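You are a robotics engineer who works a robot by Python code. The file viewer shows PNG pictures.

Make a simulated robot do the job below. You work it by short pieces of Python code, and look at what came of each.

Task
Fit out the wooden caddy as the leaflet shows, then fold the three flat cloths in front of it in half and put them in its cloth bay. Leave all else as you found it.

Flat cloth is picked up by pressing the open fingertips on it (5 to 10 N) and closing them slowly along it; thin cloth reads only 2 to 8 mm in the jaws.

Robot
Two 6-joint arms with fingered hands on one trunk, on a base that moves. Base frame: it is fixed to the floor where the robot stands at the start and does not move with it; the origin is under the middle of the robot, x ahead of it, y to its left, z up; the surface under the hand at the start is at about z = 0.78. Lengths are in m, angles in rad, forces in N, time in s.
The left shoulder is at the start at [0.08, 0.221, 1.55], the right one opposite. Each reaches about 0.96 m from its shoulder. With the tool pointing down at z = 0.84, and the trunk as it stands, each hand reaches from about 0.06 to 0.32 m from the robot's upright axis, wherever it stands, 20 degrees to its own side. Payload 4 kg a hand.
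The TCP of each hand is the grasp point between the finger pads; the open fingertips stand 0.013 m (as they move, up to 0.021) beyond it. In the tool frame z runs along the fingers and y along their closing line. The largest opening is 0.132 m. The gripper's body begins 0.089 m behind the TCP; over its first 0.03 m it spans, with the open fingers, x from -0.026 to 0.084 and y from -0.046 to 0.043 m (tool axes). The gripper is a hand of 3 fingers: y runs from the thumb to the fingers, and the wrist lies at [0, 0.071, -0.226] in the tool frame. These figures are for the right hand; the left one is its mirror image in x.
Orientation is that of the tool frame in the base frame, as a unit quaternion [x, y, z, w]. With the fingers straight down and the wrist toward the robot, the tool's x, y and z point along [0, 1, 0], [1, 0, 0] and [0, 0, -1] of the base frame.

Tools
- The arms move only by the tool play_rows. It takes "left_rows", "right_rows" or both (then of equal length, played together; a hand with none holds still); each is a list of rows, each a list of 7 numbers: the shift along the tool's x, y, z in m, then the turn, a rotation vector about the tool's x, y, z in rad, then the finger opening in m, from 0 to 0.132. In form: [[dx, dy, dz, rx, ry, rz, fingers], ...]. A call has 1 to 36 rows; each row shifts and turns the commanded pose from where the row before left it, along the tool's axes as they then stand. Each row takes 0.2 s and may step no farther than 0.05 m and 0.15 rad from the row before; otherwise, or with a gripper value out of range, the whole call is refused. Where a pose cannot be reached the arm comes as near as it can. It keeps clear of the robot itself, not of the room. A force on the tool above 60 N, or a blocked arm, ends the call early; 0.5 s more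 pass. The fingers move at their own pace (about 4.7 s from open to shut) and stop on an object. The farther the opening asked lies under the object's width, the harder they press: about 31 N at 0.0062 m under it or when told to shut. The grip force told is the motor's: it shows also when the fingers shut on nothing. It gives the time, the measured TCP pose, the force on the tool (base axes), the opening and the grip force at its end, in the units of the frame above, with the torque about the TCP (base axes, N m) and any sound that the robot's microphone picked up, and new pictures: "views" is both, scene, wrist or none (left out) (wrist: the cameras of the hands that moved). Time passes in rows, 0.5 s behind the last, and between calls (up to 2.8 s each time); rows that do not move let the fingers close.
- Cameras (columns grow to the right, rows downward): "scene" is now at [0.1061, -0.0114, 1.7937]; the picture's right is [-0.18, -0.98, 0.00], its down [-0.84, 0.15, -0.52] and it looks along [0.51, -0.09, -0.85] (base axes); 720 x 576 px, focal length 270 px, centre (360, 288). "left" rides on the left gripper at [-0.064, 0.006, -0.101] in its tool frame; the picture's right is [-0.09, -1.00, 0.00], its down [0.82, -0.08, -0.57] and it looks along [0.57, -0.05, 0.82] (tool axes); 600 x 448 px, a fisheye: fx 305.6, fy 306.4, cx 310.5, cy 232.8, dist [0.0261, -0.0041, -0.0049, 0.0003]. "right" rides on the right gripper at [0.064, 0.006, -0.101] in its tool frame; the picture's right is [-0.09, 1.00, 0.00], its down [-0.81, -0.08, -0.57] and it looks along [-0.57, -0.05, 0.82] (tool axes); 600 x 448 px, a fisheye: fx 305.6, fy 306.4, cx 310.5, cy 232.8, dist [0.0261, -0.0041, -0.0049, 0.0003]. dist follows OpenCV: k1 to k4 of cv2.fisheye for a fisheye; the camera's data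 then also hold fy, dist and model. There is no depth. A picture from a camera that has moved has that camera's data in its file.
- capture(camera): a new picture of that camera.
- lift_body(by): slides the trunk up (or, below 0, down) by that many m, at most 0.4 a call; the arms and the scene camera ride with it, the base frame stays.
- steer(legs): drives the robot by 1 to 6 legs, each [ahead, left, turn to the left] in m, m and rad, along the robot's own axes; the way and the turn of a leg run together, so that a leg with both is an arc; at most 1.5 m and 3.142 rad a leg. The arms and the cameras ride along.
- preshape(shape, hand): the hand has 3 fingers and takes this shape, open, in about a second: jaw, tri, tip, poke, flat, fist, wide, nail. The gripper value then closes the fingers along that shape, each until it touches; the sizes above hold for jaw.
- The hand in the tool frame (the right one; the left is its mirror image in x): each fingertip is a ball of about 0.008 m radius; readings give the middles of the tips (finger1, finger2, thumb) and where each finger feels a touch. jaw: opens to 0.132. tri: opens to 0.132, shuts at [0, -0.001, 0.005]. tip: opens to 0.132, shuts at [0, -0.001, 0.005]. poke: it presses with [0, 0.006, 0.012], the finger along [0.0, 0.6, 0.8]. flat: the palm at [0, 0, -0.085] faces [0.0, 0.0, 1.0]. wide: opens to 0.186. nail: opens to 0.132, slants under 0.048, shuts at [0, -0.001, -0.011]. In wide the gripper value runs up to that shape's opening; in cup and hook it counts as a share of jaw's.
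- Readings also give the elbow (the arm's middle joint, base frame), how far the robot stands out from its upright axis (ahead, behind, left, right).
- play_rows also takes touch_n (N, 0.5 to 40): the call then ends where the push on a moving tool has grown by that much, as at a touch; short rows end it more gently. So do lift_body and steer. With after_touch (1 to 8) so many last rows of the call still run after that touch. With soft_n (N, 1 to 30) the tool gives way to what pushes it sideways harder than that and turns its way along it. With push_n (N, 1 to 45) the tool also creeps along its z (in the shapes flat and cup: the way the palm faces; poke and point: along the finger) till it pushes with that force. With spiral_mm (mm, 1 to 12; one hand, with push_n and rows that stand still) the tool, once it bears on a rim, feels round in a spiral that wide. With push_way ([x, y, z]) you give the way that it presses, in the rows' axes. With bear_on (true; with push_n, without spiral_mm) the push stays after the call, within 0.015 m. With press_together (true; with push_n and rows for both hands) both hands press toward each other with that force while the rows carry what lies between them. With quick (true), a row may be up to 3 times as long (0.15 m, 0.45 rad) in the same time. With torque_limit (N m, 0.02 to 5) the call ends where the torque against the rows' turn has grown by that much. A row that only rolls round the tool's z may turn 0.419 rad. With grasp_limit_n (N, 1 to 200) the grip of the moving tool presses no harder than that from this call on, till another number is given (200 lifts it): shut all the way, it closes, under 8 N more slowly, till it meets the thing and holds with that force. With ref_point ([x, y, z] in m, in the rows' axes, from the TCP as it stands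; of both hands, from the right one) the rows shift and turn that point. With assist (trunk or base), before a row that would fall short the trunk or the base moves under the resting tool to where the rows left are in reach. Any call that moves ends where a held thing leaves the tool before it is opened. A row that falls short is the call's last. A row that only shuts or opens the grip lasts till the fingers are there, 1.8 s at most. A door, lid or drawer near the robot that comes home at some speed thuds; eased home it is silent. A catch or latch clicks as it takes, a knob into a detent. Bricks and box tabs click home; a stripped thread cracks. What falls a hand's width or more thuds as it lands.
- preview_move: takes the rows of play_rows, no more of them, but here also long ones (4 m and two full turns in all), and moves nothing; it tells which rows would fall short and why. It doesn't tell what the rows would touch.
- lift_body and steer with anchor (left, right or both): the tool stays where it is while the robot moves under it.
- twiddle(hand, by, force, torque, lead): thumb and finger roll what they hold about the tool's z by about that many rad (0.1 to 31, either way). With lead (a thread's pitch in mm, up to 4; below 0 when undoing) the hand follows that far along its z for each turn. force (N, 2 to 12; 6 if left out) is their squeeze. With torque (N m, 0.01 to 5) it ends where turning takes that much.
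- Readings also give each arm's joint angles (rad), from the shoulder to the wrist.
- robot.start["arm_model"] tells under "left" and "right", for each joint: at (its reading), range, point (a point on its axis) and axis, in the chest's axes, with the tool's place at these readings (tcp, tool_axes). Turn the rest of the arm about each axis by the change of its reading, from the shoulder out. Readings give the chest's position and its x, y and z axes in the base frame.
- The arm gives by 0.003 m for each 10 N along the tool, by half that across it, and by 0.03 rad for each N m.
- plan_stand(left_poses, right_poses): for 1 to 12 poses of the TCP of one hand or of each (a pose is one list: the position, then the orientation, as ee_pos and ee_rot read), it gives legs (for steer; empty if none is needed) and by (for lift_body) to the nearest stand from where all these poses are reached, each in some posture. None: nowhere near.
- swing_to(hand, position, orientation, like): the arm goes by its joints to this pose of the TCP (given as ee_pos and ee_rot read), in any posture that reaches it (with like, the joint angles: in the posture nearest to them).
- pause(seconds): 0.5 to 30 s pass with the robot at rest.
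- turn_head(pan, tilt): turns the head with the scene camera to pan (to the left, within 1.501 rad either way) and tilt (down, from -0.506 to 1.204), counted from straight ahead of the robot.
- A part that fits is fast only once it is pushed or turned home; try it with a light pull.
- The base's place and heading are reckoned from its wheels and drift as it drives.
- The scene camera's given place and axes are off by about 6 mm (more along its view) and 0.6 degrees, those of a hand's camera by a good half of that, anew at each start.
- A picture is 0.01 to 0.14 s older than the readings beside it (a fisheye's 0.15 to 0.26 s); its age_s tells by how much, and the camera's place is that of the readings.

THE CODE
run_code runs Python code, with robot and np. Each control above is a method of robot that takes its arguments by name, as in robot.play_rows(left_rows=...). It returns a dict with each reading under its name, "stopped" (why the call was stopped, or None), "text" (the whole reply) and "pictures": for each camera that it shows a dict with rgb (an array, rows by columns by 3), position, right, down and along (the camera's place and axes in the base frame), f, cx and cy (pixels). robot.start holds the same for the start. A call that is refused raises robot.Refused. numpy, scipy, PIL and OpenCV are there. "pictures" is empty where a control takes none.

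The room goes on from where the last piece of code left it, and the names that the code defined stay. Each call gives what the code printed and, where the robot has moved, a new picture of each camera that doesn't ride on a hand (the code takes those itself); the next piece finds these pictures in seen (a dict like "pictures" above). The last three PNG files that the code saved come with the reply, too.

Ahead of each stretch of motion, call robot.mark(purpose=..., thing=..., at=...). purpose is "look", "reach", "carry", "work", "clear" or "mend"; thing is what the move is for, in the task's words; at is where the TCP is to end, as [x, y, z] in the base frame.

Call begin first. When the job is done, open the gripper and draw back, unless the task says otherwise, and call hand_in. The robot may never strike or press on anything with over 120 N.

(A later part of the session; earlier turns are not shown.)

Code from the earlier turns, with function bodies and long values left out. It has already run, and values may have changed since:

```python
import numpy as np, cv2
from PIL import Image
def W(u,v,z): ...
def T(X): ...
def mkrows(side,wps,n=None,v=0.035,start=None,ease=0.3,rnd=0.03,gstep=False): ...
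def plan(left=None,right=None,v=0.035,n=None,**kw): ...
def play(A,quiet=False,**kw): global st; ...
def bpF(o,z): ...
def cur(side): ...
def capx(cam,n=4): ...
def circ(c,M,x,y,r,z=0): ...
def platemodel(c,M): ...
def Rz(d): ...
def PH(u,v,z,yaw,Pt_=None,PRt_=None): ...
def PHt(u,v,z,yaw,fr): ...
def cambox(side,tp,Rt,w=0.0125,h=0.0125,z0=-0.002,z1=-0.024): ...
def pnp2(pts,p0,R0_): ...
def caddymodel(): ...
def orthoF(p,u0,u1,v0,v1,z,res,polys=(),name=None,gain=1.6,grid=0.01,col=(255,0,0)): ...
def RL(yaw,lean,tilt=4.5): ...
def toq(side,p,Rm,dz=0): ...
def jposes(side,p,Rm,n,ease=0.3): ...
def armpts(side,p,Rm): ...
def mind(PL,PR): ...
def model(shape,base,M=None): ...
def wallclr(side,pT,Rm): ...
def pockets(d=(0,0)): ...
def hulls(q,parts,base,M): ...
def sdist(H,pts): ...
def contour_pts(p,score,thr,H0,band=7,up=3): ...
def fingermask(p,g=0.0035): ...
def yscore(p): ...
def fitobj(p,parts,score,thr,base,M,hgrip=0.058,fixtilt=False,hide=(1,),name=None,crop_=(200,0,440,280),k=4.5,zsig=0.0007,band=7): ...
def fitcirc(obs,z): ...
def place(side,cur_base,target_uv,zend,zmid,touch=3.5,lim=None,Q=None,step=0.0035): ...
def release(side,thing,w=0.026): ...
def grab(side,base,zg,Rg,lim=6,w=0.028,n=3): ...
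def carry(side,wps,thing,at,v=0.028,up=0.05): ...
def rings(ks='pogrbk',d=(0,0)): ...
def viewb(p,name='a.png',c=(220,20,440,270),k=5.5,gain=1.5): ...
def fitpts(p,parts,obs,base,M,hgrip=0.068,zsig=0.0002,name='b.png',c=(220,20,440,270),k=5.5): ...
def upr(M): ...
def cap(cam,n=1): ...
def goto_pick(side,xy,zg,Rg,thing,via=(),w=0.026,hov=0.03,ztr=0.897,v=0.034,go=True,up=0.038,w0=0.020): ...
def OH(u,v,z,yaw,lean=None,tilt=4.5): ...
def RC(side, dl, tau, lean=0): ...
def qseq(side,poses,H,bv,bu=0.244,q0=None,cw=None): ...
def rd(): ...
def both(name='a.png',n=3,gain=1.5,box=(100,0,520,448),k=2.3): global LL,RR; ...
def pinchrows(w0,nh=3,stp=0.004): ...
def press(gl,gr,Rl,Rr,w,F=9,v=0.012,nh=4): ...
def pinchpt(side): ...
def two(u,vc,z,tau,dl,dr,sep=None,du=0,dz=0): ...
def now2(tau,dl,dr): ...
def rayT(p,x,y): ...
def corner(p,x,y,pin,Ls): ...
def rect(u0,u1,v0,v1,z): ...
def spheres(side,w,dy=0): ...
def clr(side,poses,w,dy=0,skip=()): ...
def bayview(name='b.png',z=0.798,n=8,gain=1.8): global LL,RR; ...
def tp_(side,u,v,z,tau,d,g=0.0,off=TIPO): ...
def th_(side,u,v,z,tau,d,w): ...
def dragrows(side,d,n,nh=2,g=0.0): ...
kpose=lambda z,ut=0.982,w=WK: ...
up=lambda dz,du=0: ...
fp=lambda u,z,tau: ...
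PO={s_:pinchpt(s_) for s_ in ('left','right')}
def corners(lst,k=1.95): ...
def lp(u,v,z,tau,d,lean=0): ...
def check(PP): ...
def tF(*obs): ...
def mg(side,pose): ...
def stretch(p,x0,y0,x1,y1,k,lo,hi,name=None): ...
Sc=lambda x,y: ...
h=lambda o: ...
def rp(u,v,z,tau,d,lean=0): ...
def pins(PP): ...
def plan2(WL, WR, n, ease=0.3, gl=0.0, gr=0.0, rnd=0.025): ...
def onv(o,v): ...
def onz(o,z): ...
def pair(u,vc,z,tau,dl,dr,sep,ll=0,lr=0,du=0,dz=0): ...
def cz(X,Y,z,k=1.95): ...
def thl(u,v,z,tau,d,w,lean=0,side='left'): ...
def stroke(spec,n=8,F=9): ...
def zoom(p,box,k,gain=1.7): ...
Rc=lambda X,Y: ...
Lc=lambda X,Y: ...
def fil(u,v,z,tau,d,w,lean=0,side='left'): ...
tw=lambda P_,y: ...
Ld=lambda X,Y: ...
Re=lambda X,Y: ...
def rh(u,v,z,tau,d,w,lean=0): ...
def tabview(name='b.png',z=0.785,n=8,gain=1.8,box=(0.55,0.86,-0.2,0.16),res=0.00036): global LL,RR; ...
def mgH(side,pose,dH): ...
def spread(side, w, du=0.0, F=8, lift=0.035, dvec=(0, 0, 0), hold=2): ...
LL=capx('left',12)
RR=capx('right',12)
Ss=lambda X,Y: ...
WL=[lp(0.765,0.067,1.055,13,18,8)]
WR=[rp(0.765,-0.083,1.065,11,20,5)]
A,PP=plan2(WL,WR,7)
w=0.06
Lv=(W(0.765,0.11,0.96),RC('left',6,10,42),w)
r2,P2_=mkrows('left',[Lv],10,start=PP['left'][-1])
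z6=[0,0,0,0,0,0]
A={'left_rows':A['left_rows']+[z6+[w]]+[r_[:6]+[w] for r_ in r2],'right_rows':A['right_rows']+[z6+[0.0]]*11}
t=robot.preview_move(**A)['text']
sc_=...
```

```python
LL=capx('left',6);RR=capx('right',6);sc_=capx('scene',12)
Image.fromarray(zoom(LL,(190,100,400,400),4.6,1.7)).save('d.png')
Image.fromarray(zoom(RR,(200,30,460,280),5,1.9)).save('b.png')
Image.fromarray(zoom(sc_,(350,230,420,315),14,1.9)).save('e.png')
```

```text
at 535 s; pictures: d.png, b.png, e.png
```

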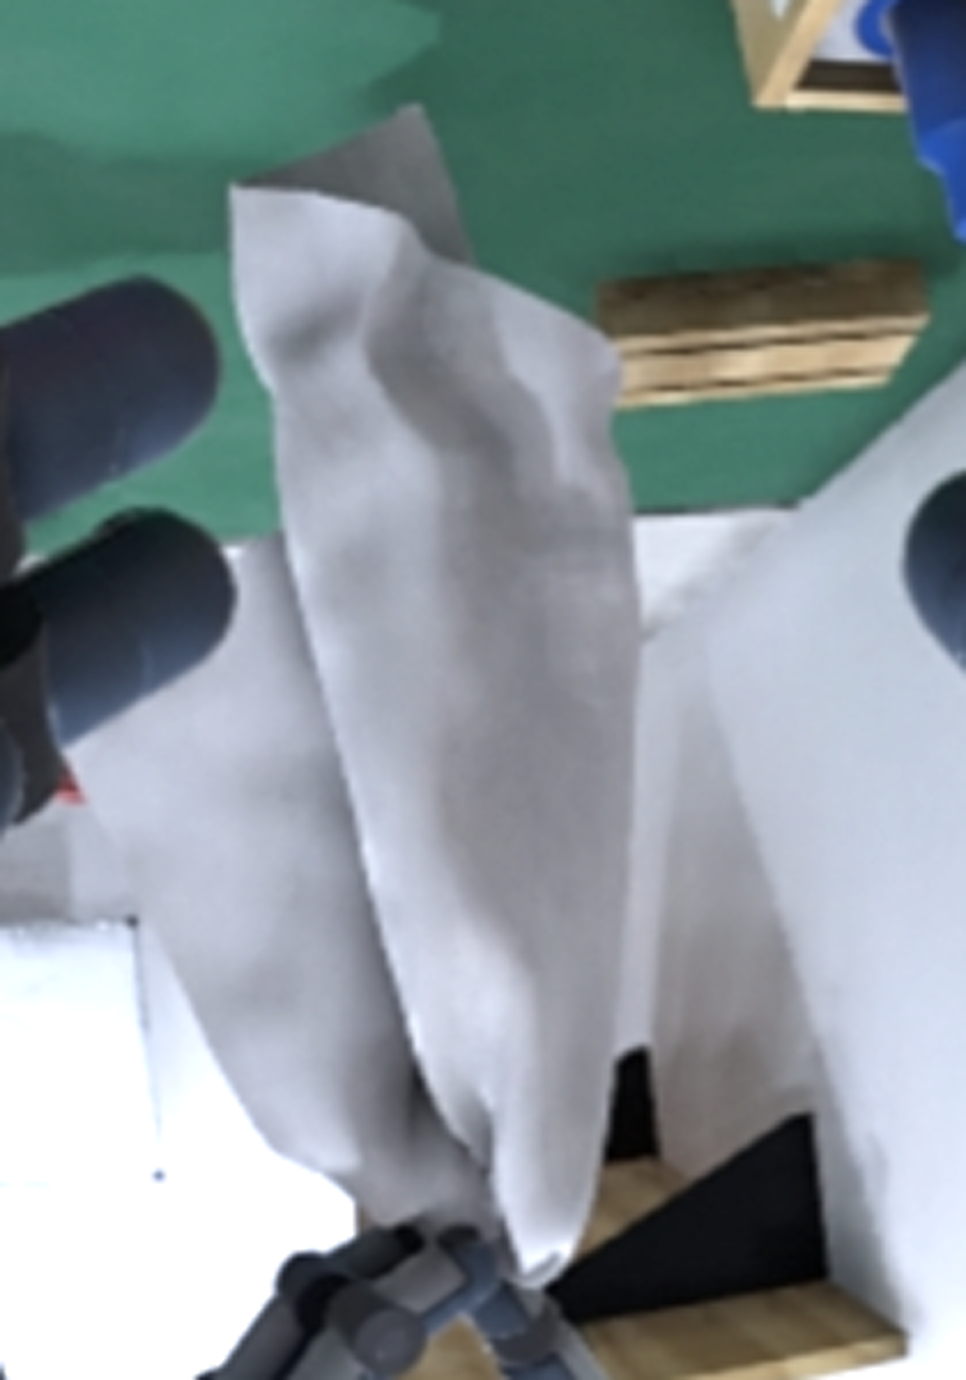

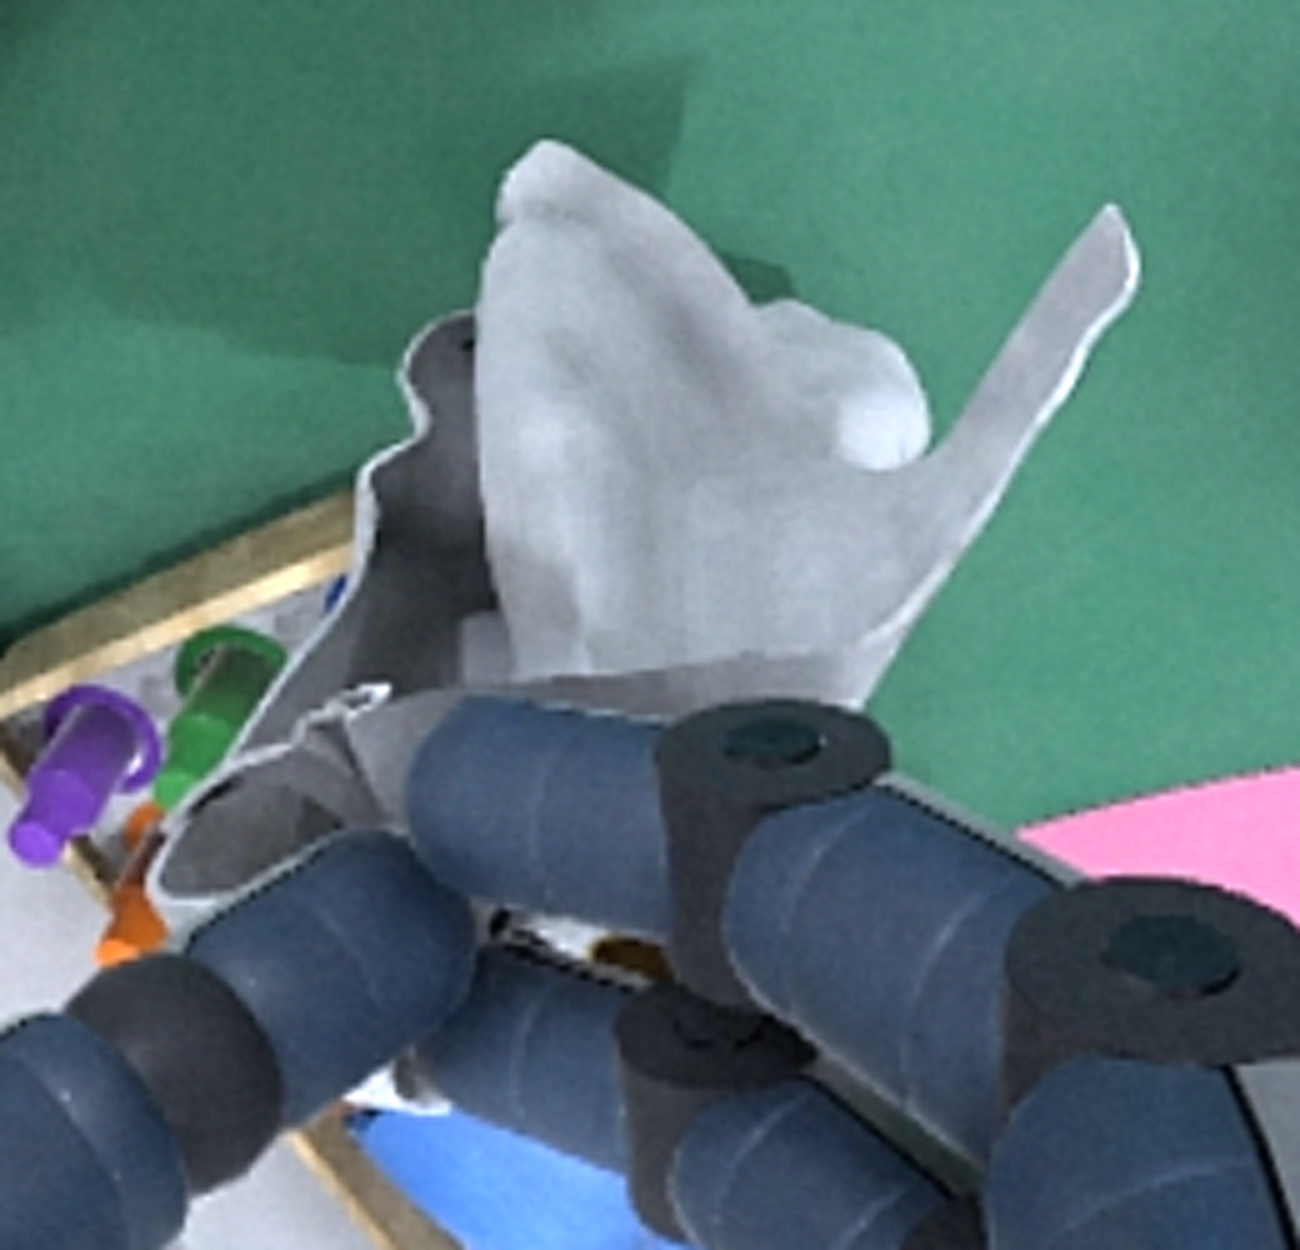

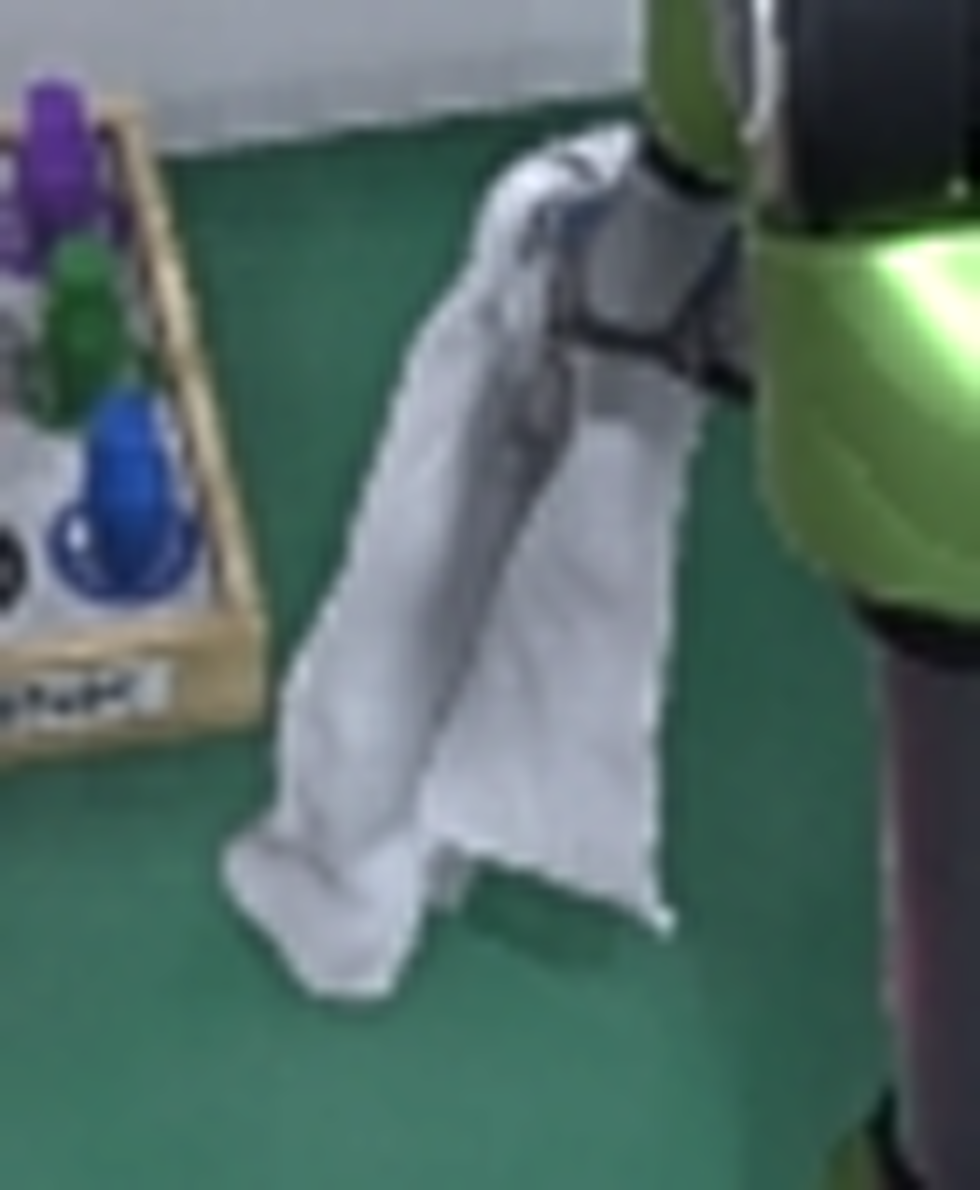

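```python
Ld=lambda X,Y:(LL,190+X/4.6,100+Y/4.6);Rb_=lambda X,Y:(RR,200+X/5,30+Y/5);Se=lambda X,Y:(sc_,350+X/14,230+Y/14)
print('L_R',tF(Rb_(1112,205),Se(665,928)));print('oldfold',tF(Ld(235,185),Se(345,995)));print('L_L',tF(Ld(412,105),Se(445,905)));print('U_L',tF(Ld(620,360),Rb_(410,350)))
w=0.06
WR=[rp(0.775,-0.035,1.055,10,18,4),rp(0.78,-0.045,1.00,8,19,4),rp(0.785,-0.12,0.94,5,24,5),rp(0.79,-0.205,0.865,2,30,6)]
WL=[(W(0.755,0.12,0.955),RC('left',6,9,38),w),(W(0.74,0.125,0.945),RC('left',6,7,28),w),(W(0.715,0.07,0.925),RC('left',6,4,14),w),(W(0.69,-0.02,0.895),RC('left',6,0,4),w)]
A,PP=plan2(WL,WR,16,gl=w,gr=0.0,rnd=0.03)
check(PP);print(robot.preview_move(**A)['text'][:60])
```

```text
L_R (array([ 0.693, -0.082,  0.935]), [0.0008, 0.0008], 1.167)
oldfold (array([ 0.735, -0.028,  0.847]), [0.0003, 0.0003], 1.122)
L_L (array([ 0.777, -0.063,  0.807]), [0.0, 0.0], 1.122)
U_L (array([ 0.824, -0.082,  0.868]), [0.0012, 0.0012], 1.2)
left [0.4  0.4  0.4  0.4  0.38 0.38 0.38 0.41 0.44 0.48 0.53 0.52 0.49 0.48 0.46 0.46] dq 0.1 [-0.85  0.24  0.    1.81 -0.52 -1.55 -2.29]
right [0.17 0.19 0.22 0.25 0.29 0.31 0.31 0.3  0.29 0.28 0.27 0.26 0.25 0.25 0.24 0.24] dq 0.05 [ 0.19  0.06  0.    1.95 -0.14 -1.28 -2.77]
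arms [0.24 0.24 0.22 0.21 0.2  0.2  0.2  0.2  0.21 0.21 0.2  0.19 0.18 0.17 0.17 0.16]
every row is in reach
left fingertips at the last pose, as n
at 535 s; pictures: scene
```

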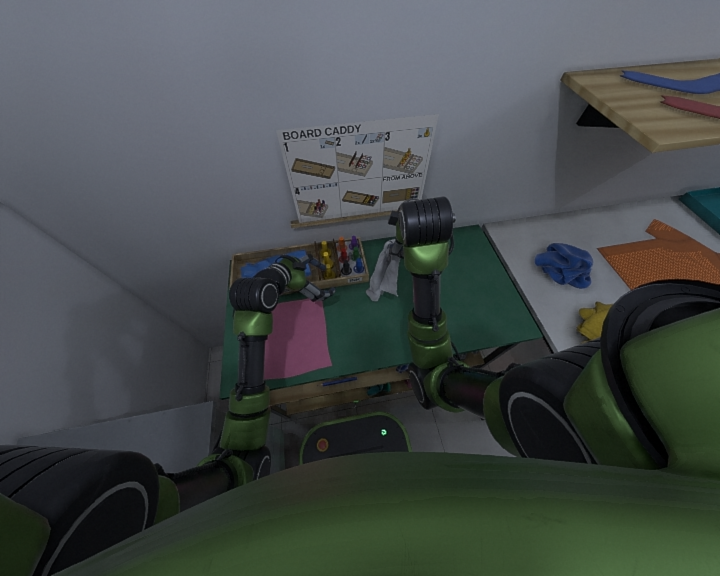

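```python
res=[]
for d in (100,110):
  for tau in (0,10,20):
    for lean in (-10,0,10,20):
        P_=rp(0.765,-0.06,1.065,tau,d,lean)
        res.append((mg('right',P_),d,tau,lean,T(P_[0]+P_[1]@np.array([0,0.071,-0.226])).round(2).tolist()))
for r_ in sorted(res)[::-1][:10]: print(r_)
```

```text
(-0.06, 100, 20, 20, [0.63, 0.03, 1.25])
(-0.18, 110, 20, 20, [0.65, 0.04, 1.25])
(-0.18, 100, 10, 20, [0.67, 0.03, 1.27])
(-0.19, 100, 20, 10, [0.66, 0.02, 1.27])
(-0.28, 110, 10, 20, [0.68, 0.04, 1.27])
(-0.28, 100, 0, 20, [0.7, 0.03, 1.28])
(-0.29, 110, 20, 10, [0.68, 0.03, 1.27])
(-0.29, 100, 10, 10, [0.7, 0.02, 1.28])
(-0.3, 100, 20, 0, [0.7, 0.02, 1.28])
(-0.36, 110, 0, 20, [0.72, 0.04, 1.28])
at 535 s; pictures: none, as the robot has not moved
```

```python
res=[]
for d in (55,65,80):
  for tau in (10,20,30):
    for lean in (5,15,25):
        P_=rp(0.775,-0.06,1.06,tau,d,lean)
        res.append((d,mg('right',P_),tau,lean,T(P_[0]+P_[1]@np.array([0,0.071,-0.226])).round(2).tolist()))
for d in (55,65,80): print(sorted([r_ for r_ in res if r_[0]==d])[::-1][:4])
for d in (30,45,55):
    print(d,[(ln,t_,mg('left',(W(0.725,-0.01,0.94),RC('left',d,t_,ln),0.04))) for ln in (35,50,65) for t_ in (0,)])
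```

```text
[(55, 0.22, 20, 5, [0.64, -0.01, 1.25]), (55, 0.18, 10, 15, [0.64, -0.03, 1.26]), (55, 0.16, 30, 5, [0.61, -0.01, 1.23]), (55, 0.13, 20, 15, [0.61, -0.03, 1.24])]
[(65, 0.18, 30, 5, [0.62, 0.0, 1.23]), (65, 0.16, 20, 15, [0.62, -0.01, 1.24]), (65, 0.15, 10, 25, [0.62, -0.03, 1.24]), (65, 0.13, 20, 5, [0.65, 0.0, 1.26])]
[(80, 0.17, 30, 15, [0.6, 0.01, 1.22]), (80, 0.16, 20, 25, [0.6, 0.0, 1.22]), (80, 0.14, 30, 25, [0.58, 0.0, 1.19]), (80, 0.12, 30, 5, [0.63, 0.01, 1.24])]
30 [(35, 0, 0.53), (50, 0, 0.49), (65, 0, 0.52)]
45 [(35, 0, 0.46), (50, 0, 0.52), (65, 0, 0.55)]
55 [(35, 0, 0.33), (50, 0, 0.56), (65, 0, 0.6)]
at 535 s; pictures: none, as the robot has not moved
```

```python
w=0.05
WR=[rp(0.775,-0.075,1.06,17,60,9)]
WL=[(W(0.70,0.065,0.965),RC('left',30,0,48),w)]
A,PP=plan2(WL,WR,10,gl=w,gr=0.0)
check(PP);t=robot.preview_move(**A)['text'];print(t[:60])
Lg=(W(0.725,-0.035,0.94),RC('left',35,0,52),w);print(mg('left',Lg),mind([Lg[:2]],[WR[0][:2]]))
if t.startswith('every'):
    robot.mark(purpose='mend',thing='white cloth',at=[float(x) for x in WL[0][0]])
    play(A,quiet=True);rd()
```

```text
left [0.42 0.4  0.38 0.35 0.33 0.31 0.29 0.28 0.27 0.27] dq 0.11 [-0.57 -0.2   0.    2.3  -0.35 -1.12 -1.75]
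right [0.16 0.16 0.16 0.17 0.17 0.18 0.18 0.19 0.2  0.19] dq 0.08 [-0.27  0.2   0.    2.36 -0.74 -1.82 -2.14]
arms [0.25 0.24 0.24 0.23 0.22 0.22 0.21 0.21 0.21 0.21]
every row is in reach
left fingertips at the last pose, as n
0.54 [0.14]
left [0.7001 0.0657 0.9648] F [0.3, -0.5, 1.7] w 0.0502 gf 0.0 touch None tips [[-0.0114, 0.0325, 0.0046], [0.0117, 0.0329, 0.0045], [-0.0008, -0.0346, 0.0046]]
right [ 0.7703 -0.069   1.062 ] F [-0.7, -0.8, 1.8] w 0.0086 gf 31.8 touch None tips [[0.0131, 0.0, 0.0002], [-0.0119, -0.0029, 0.0028], [0.0003, -0.0119, -0.0001]]
stopped None 537.5
at 538 s; pictures: scene
```

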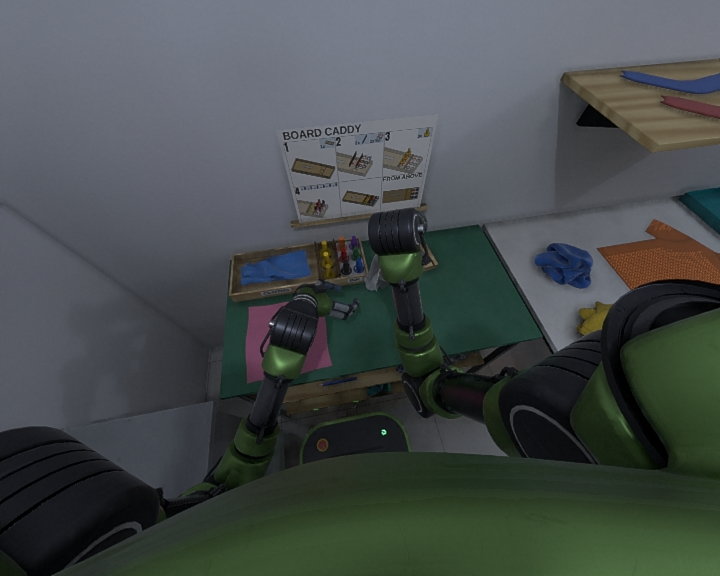

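```python
LL=capx('left',4);RR=capx('right',4);sc_=capx('scene',10)
Image.fromarray(zoom(LL,(130,60,480,448),3.2,1.7)).save('d.png')
Image.fromarray(zoom(RR,(130,0,480,300),3.5,1.9)).save('b.png')
Image.fromarray(zoom(sc_,(320,230,420,330),11,1.9)).save('e.png')
```

```text
at 538 s; pictures: d.png, b.png, e.png
```

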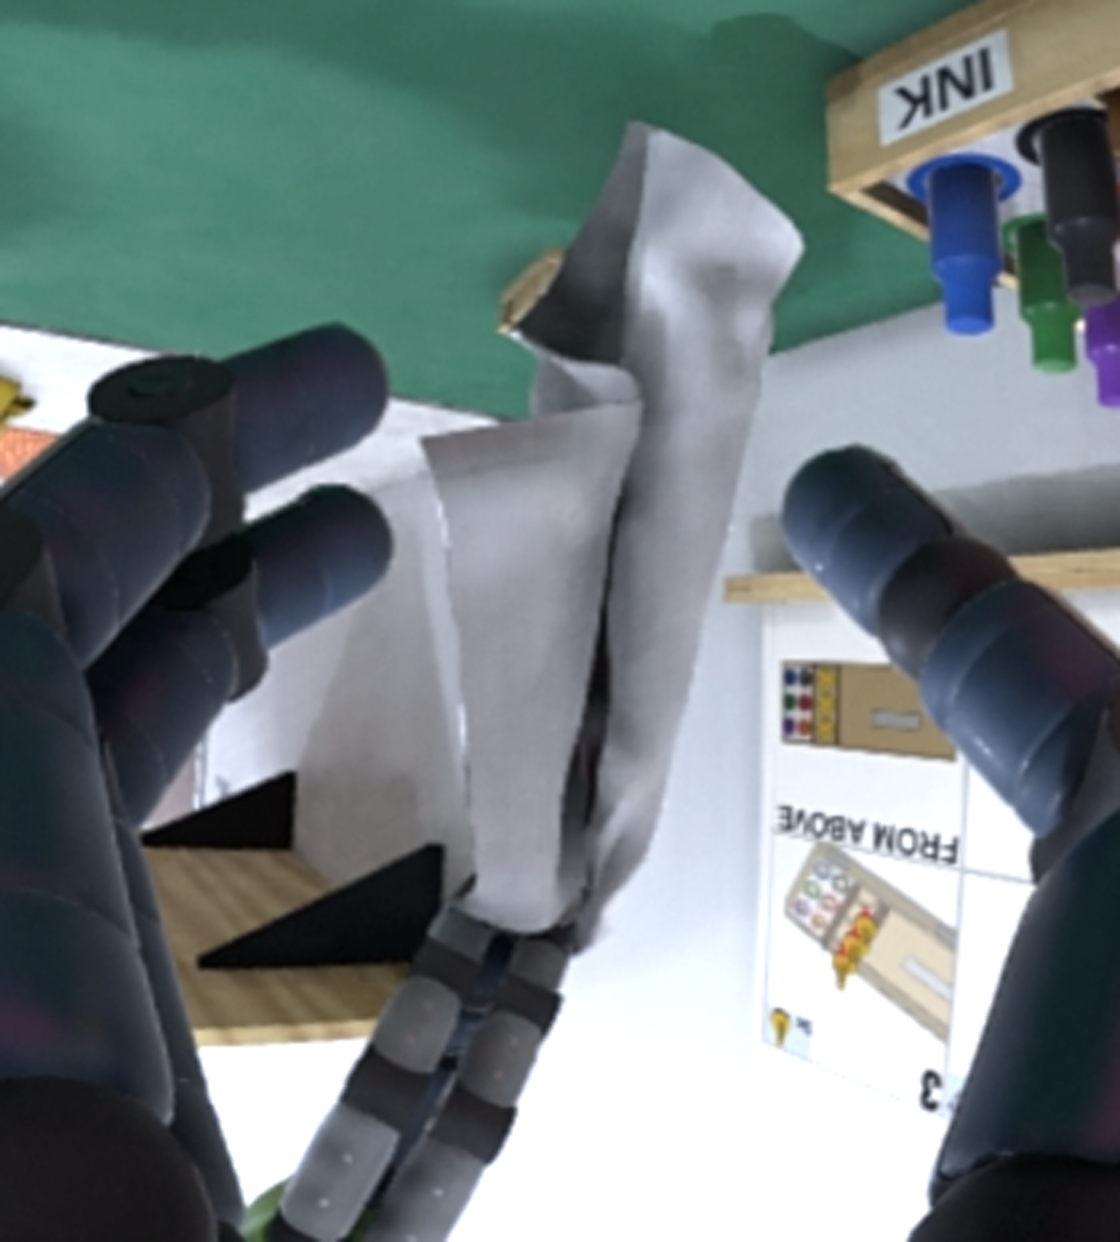

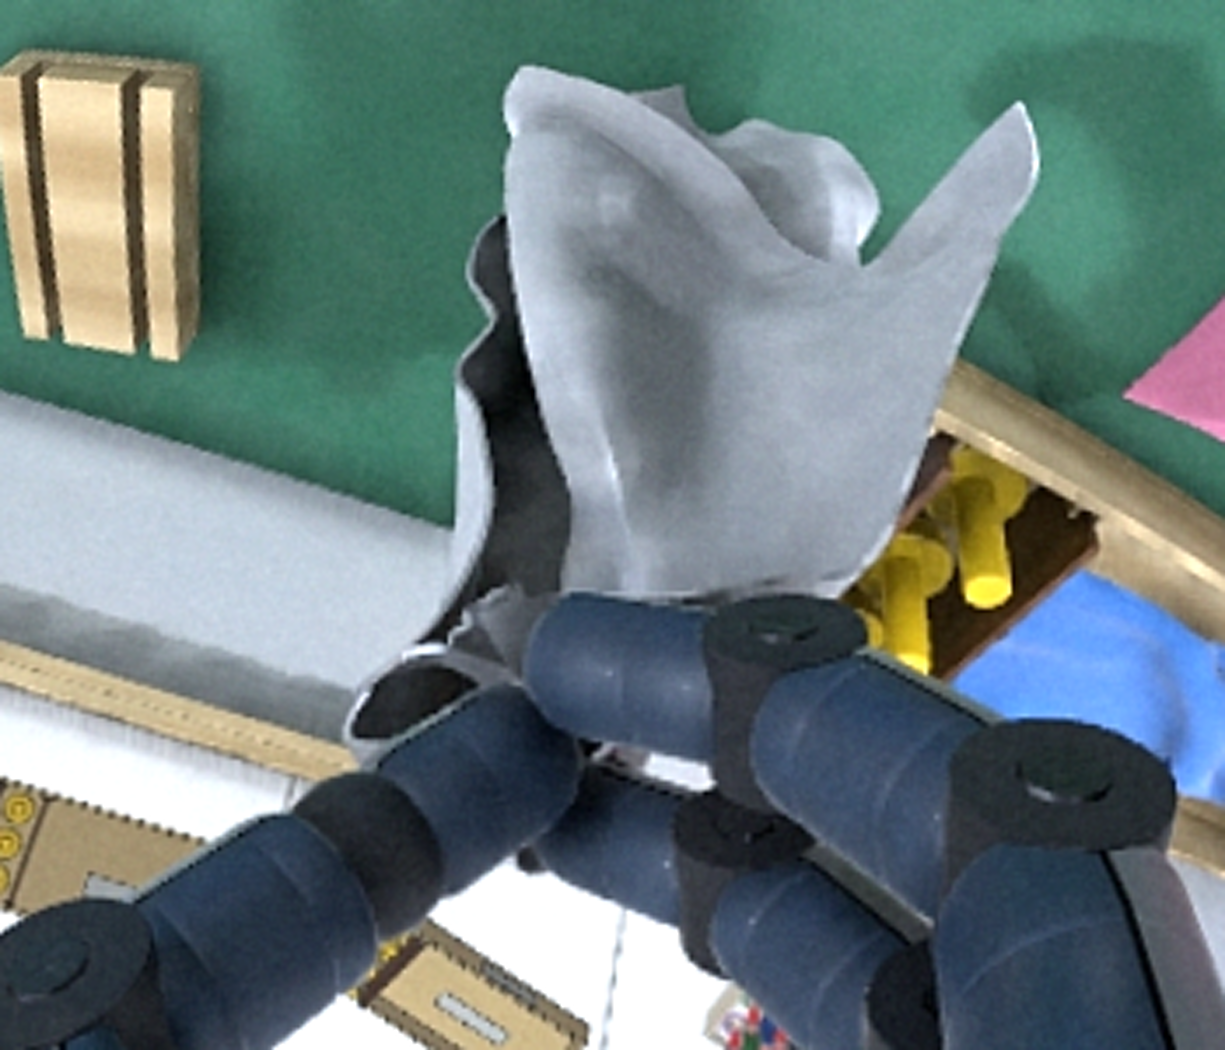

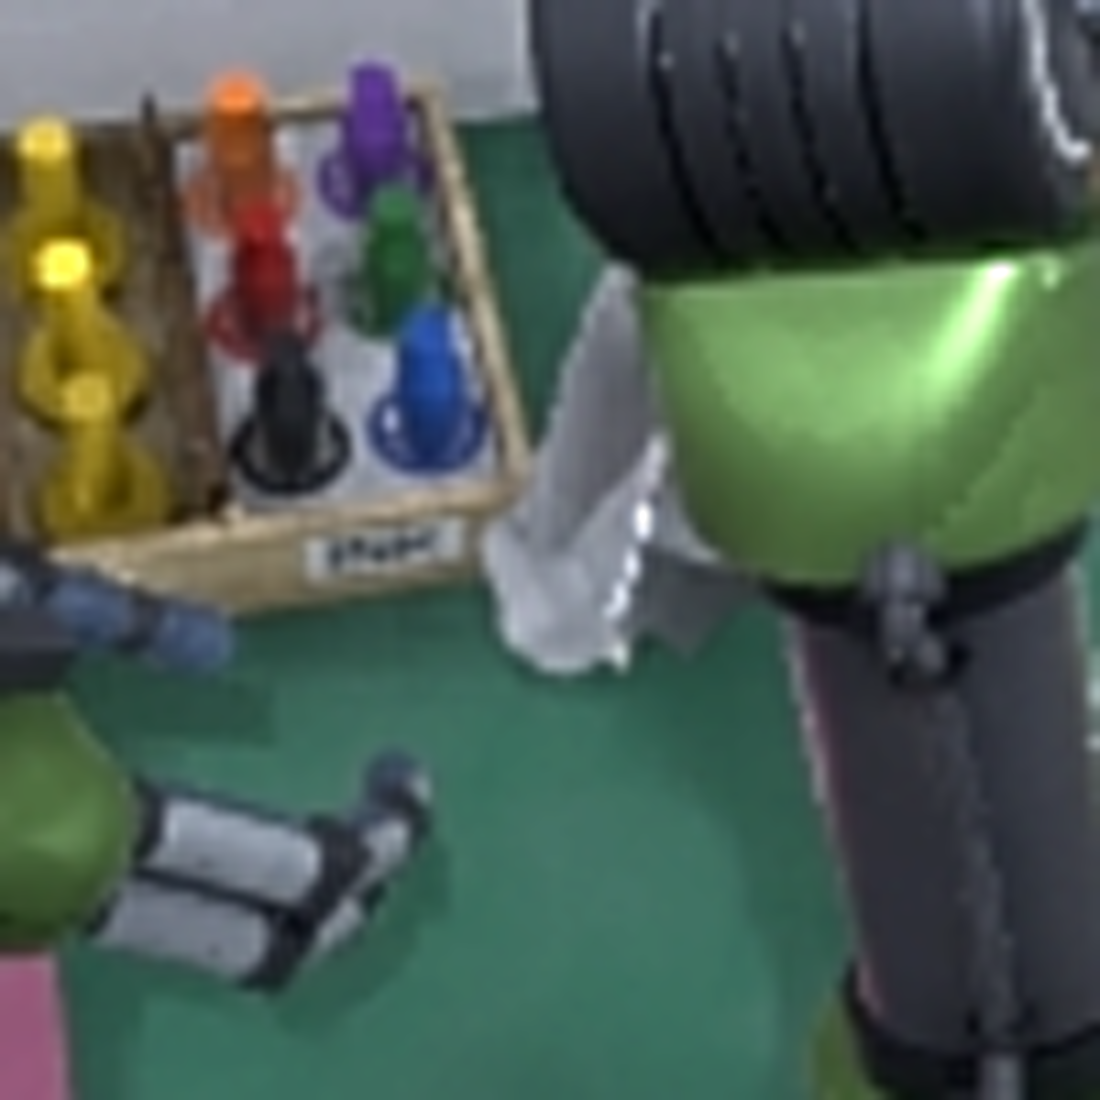

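```python
Ld=lambda X,Y:(LL,130+X/3.2,60+Y/3.2);Rb_=lambda X,Y:(RR,130+X/3.5,Y/3.5);Se=lambda X,Y:(sc_,320+X/11,230+Y/11)
C_=tF(Ld(421,438),Rb_(1020,102),Se(622,668));print('L_R',C_)
F_=tF(Ld(642,402),Rb_(865,268));print('fold',F_)
E_=tF(Ld(475,880),Rb_(850,585));print('edge top',E_)
print('next fold',tF(Ld(512,335),Rb_(525,68)),'L_L',tF(Ld(635,122),Rb_(683,88)))
c,f,e=C_[0],F_[0],E_[0];n_=np.cross(f-c,e-c);n_/=np.linalg.norm(n_);print('normal',n_.round(2),'dir',((f-c)/np.linalg.norm(f-c)).round(2),np.linalg.norm(f-c).round(3))
```

```text
L_R (array([ 0.718, -0.028,  0.937]), [0.0014, 0.0016, 0.0026], 1.181)
fold (array([ 0.774, -0.027,  0.917]), [0.0007, 0.0007], 1.2)
edge top (array([ 0.751, -0.05 ,  1.04 ]), [0.0017, 0.0017], 1.283)
next fold (array([ 0.781, -0.112,  0.876]), [0.0001, 0.0001], 1.179) L_L (array([ 0.796, -0.069,  0.807]), [0.0003, 0.0003], 1.136)
normal [-0.05 -0.98 -0.19] dir [ 0.94  0.02 -0.34] 0.059
at 538 s; pictures: none, as the robot has not moved
```

```python
PO['left']=np.array([0,0,0.005]);cr=cur('right')
for d in (40,50,60):
  for ln in (45,55,68):
    for tau in (0,-12):
        P_=lp(0.738,-0.029,0.947,tau,d,ln)
        print(d,ln,tau,mg('left',P_),mind([P_[:2]],[cr]),T(P_[0]+P_[1]@np.array([0,0.071,-0.226])).round(2))
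```

```text
40 45 0 0.55 [0.11] [0.58 0.05 1.11]
40 45 -12 0.49 [0.11] [0.62 0.05 1.14]
40 55 0 0.53 [0.14] [0.56 0.07 1.08]
40 55 -12 0.53 [0.13] [0.59 0.07 1.11]
40 68 0 0.57 [0.16] [0.55 0.09 1.03]
40 68 -12 0.53 [0.15] [0.57 0.09 1.07]
50 45 0 0.54 [0.08] [0.57 0.02 1.11]
50 45 -12 0.37 [0.09] [0.6  0.02 1.14]
50 55 0 0.57 [0.11] [0.55 0.04 1.08]
50 55 -12 0.53 [0.1] [0.58 0.04 1.12]
50 68 0 0.61 [0.13] [0.53 0.05 1.03]
50 68 -12 0.55 [0.12] [0.55 0.05 1.08]
60 45 0 0.39 [0.06] [ 0.56 -0.01  1.11]
60 45 -12 0.24 [0.06] [ 0.6  -0.01  1.14]
60 55 0 0.53 [0.07] [0.54 0.   1.08]
60 55 -12 0.38 [0.06] [0.57 0.   1.12]
60 68 0 0.68 [0.1] [0.52 0.02 1.03]
60 68 -12 0.56 [0.09] [0.54 0.02 1.08]
at 538 s; pictures: none, as the robot has not moved
```

```python
w=0.05
Pg=lp(0.740,-0.030,0.948,0,42,70);Pp=(Pg[0]-Pg[1]@np.array([0,0,0.045]),Pg[1],w)
A,PP=plan(left=[Pp,(Pg[0],Pg[1],w)],n=11)
for r_ in A['left_rows']: r_[6]=w
print(mind(PP['left'],[cr]*11));t=robot.preview_move(**A)['text'];print(t[:60])
if t.startswith('every'):
    robot.mark(purpose='mend',thing='white cloth',at=[float(x) for x in Pg[0]])
    play(A,quiet=True);rd()
    LL=capx('left',4);RR=capx('right',4)
    Image.fromarray(zoom(LL,(130,60,480,448),3.2,1.7)).save('d.png')
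    Image.fromarray(zoom(RR,(230,0,560,250),3.8,1.9)).save('b.png')
```

```text
left rows 11 min margin 0.27 at 0 end 0.59 [-0.83 -0.14  0.    1.97 -0.96 -0.88 -0.84]
[0.21 0.2  0.2  0.19 0.19 0.18 0.18 0.17 0.16 0.16 0.16]
every row is in reach
left fingertips at the last pose, as n
left [ 0.7363 -0.0266  0.9497] F [-0.6, 0.5, 1.4] w 0.0502 gf 0.1 touch None tips [[-0.0114, 0.0325, 0.0046], [0.0117, 0.0329, 0.0045], [-0.0008, -0.0346, 0.0046]]
right [ 0.7704 -0.0693  1.062 ] F [-0.7, -0.9, 1.9] w 0.0086 gf 30.7 touch None tips [[0.0131, 0.0, 0.0002], [-0.0119, -0.0029, 0.0028], [0.0003, -0.0119, -0.0001]]
stopped None 540.6
at 541 s; pictures: scene, d.png, b.png
```

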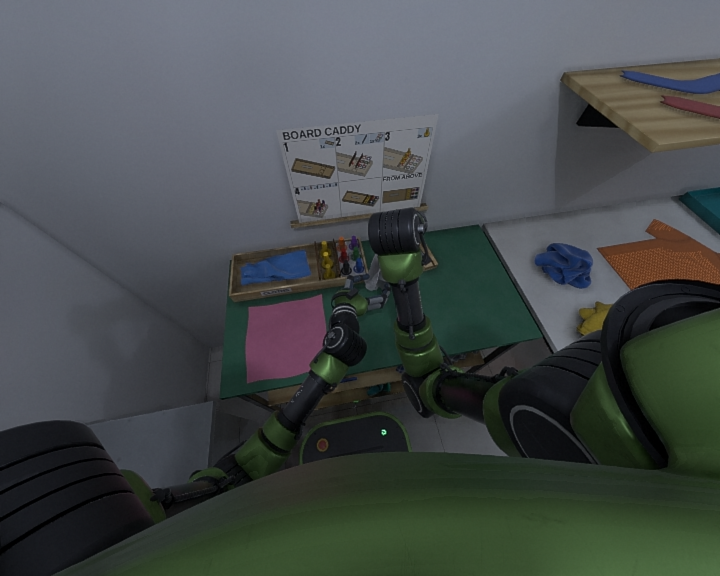

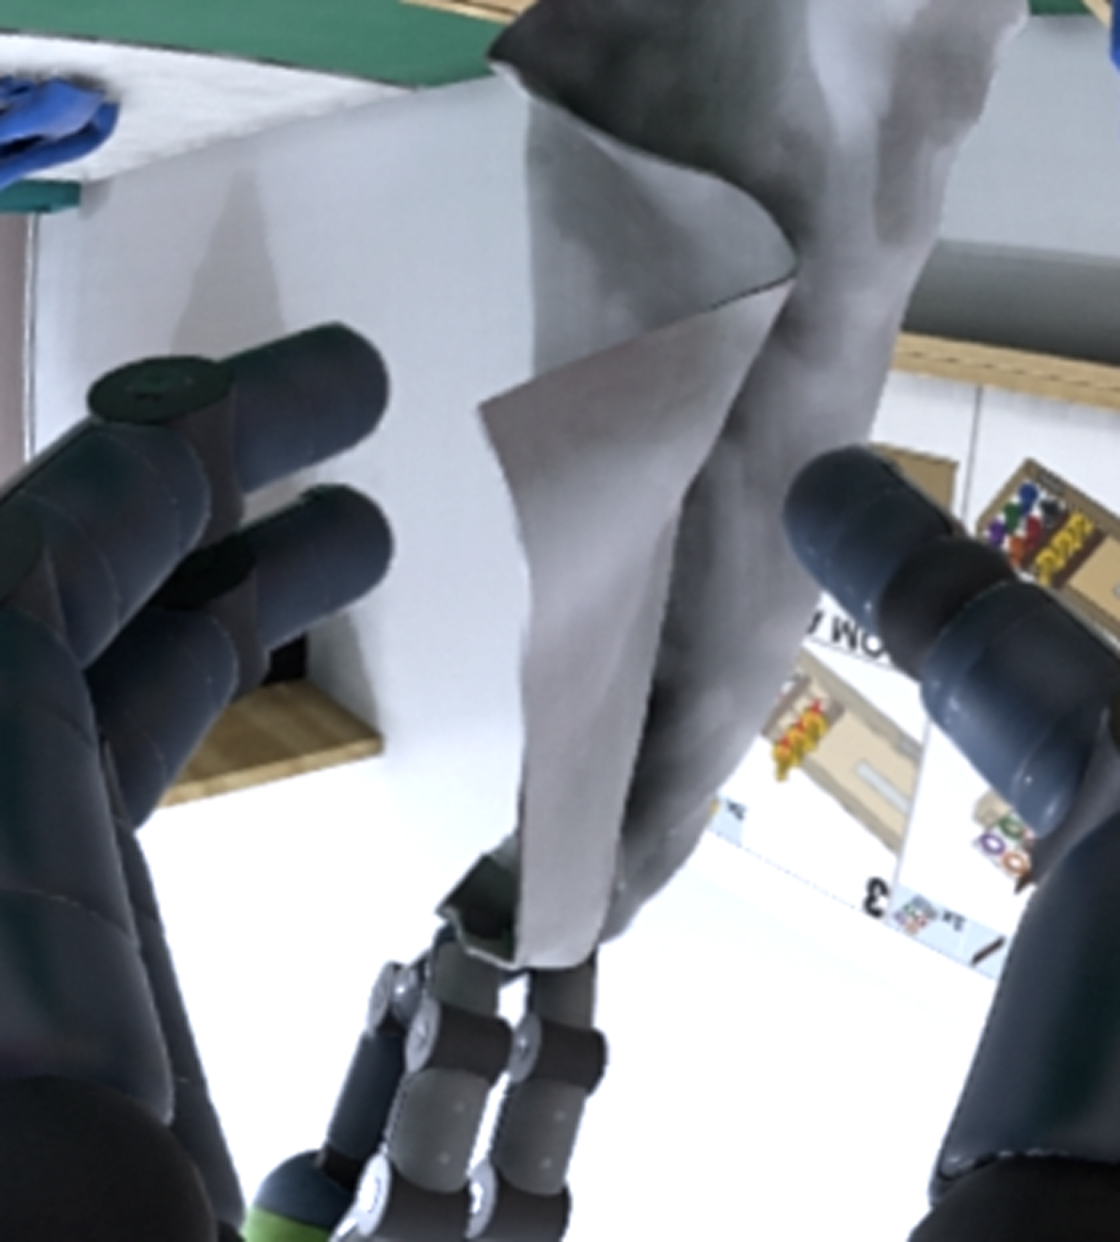

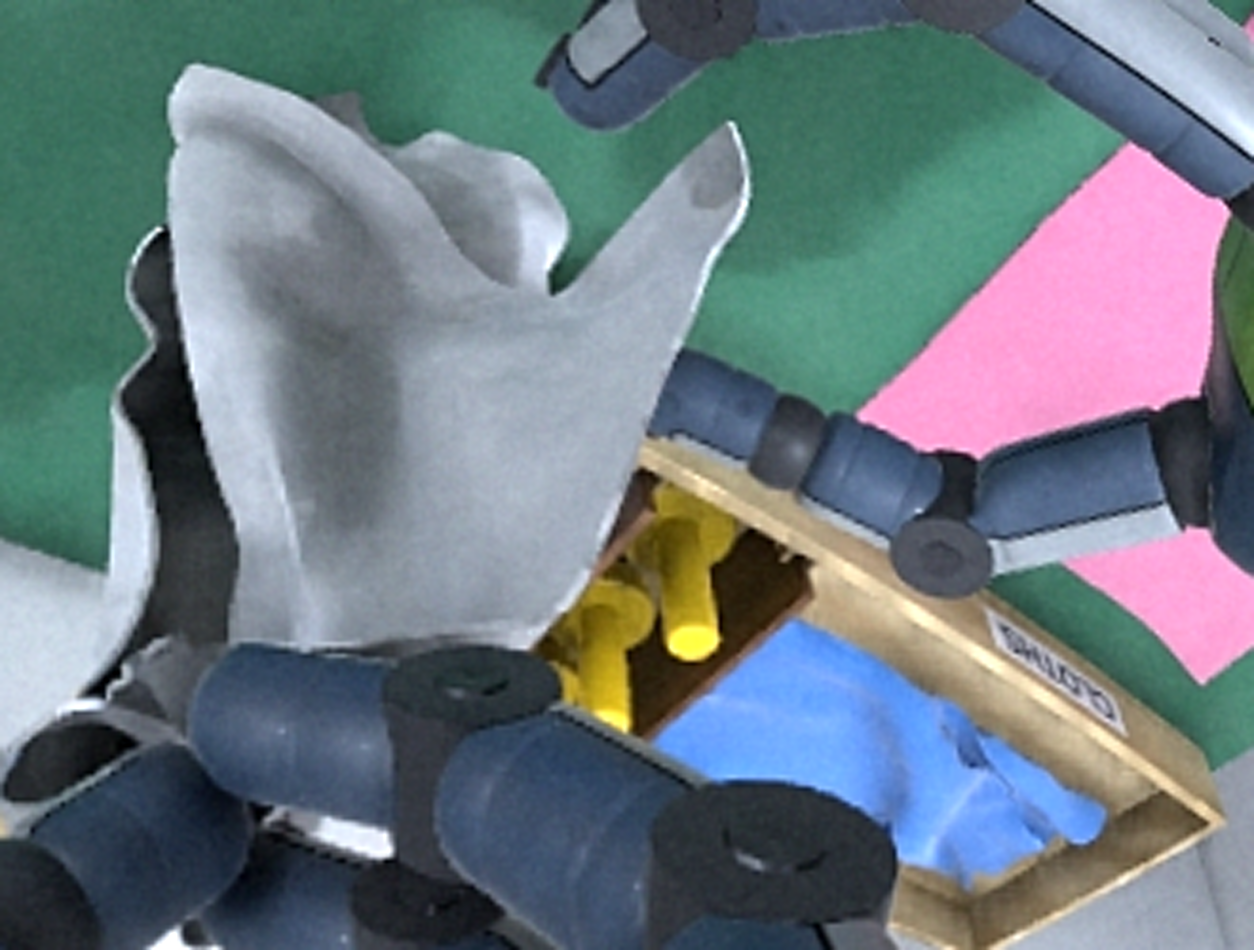

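```python
play({'left_rows':[[0,0,0.002,0,0,0,0.0],[0,0,0,0,0,0,0.0],[0,0,0,0,0,0,0.0]]},quiet=True);rd()
LL=capx('left',4);RR=capx('right',4)
Image.fromarray(zoom(LL,(130,60,480,448),3.2,1.7)).save('d.png')
Image.fromarray(zoom(RR,(230,0,560,250),3.8,1.9)).save('b.png')
```

```text
left [ 0.7378 -0.0284  0.9487] F [-0.2, 0.8, 0.6] w 0.022 gf 0.1 touch None tips [[-0.0123, 0.0199, 0.0043], [0.0122, 0.0184, 0.005], [0.0003, -0.0186, 0.0037]]
right [ 0.7704 -0.0693  1.062 ] F [-0.7, -0.8, 1.7] w 0.0086 gf 31.1 touch None tips [[0.0131, 0.0, 0.0002], [-0.0119, -0.0029, 0.0028], [0.0003, -0.0119, -0.0001]]
stopped None 541.9
at 542 s; pictures: scene, d.png, b.png
```

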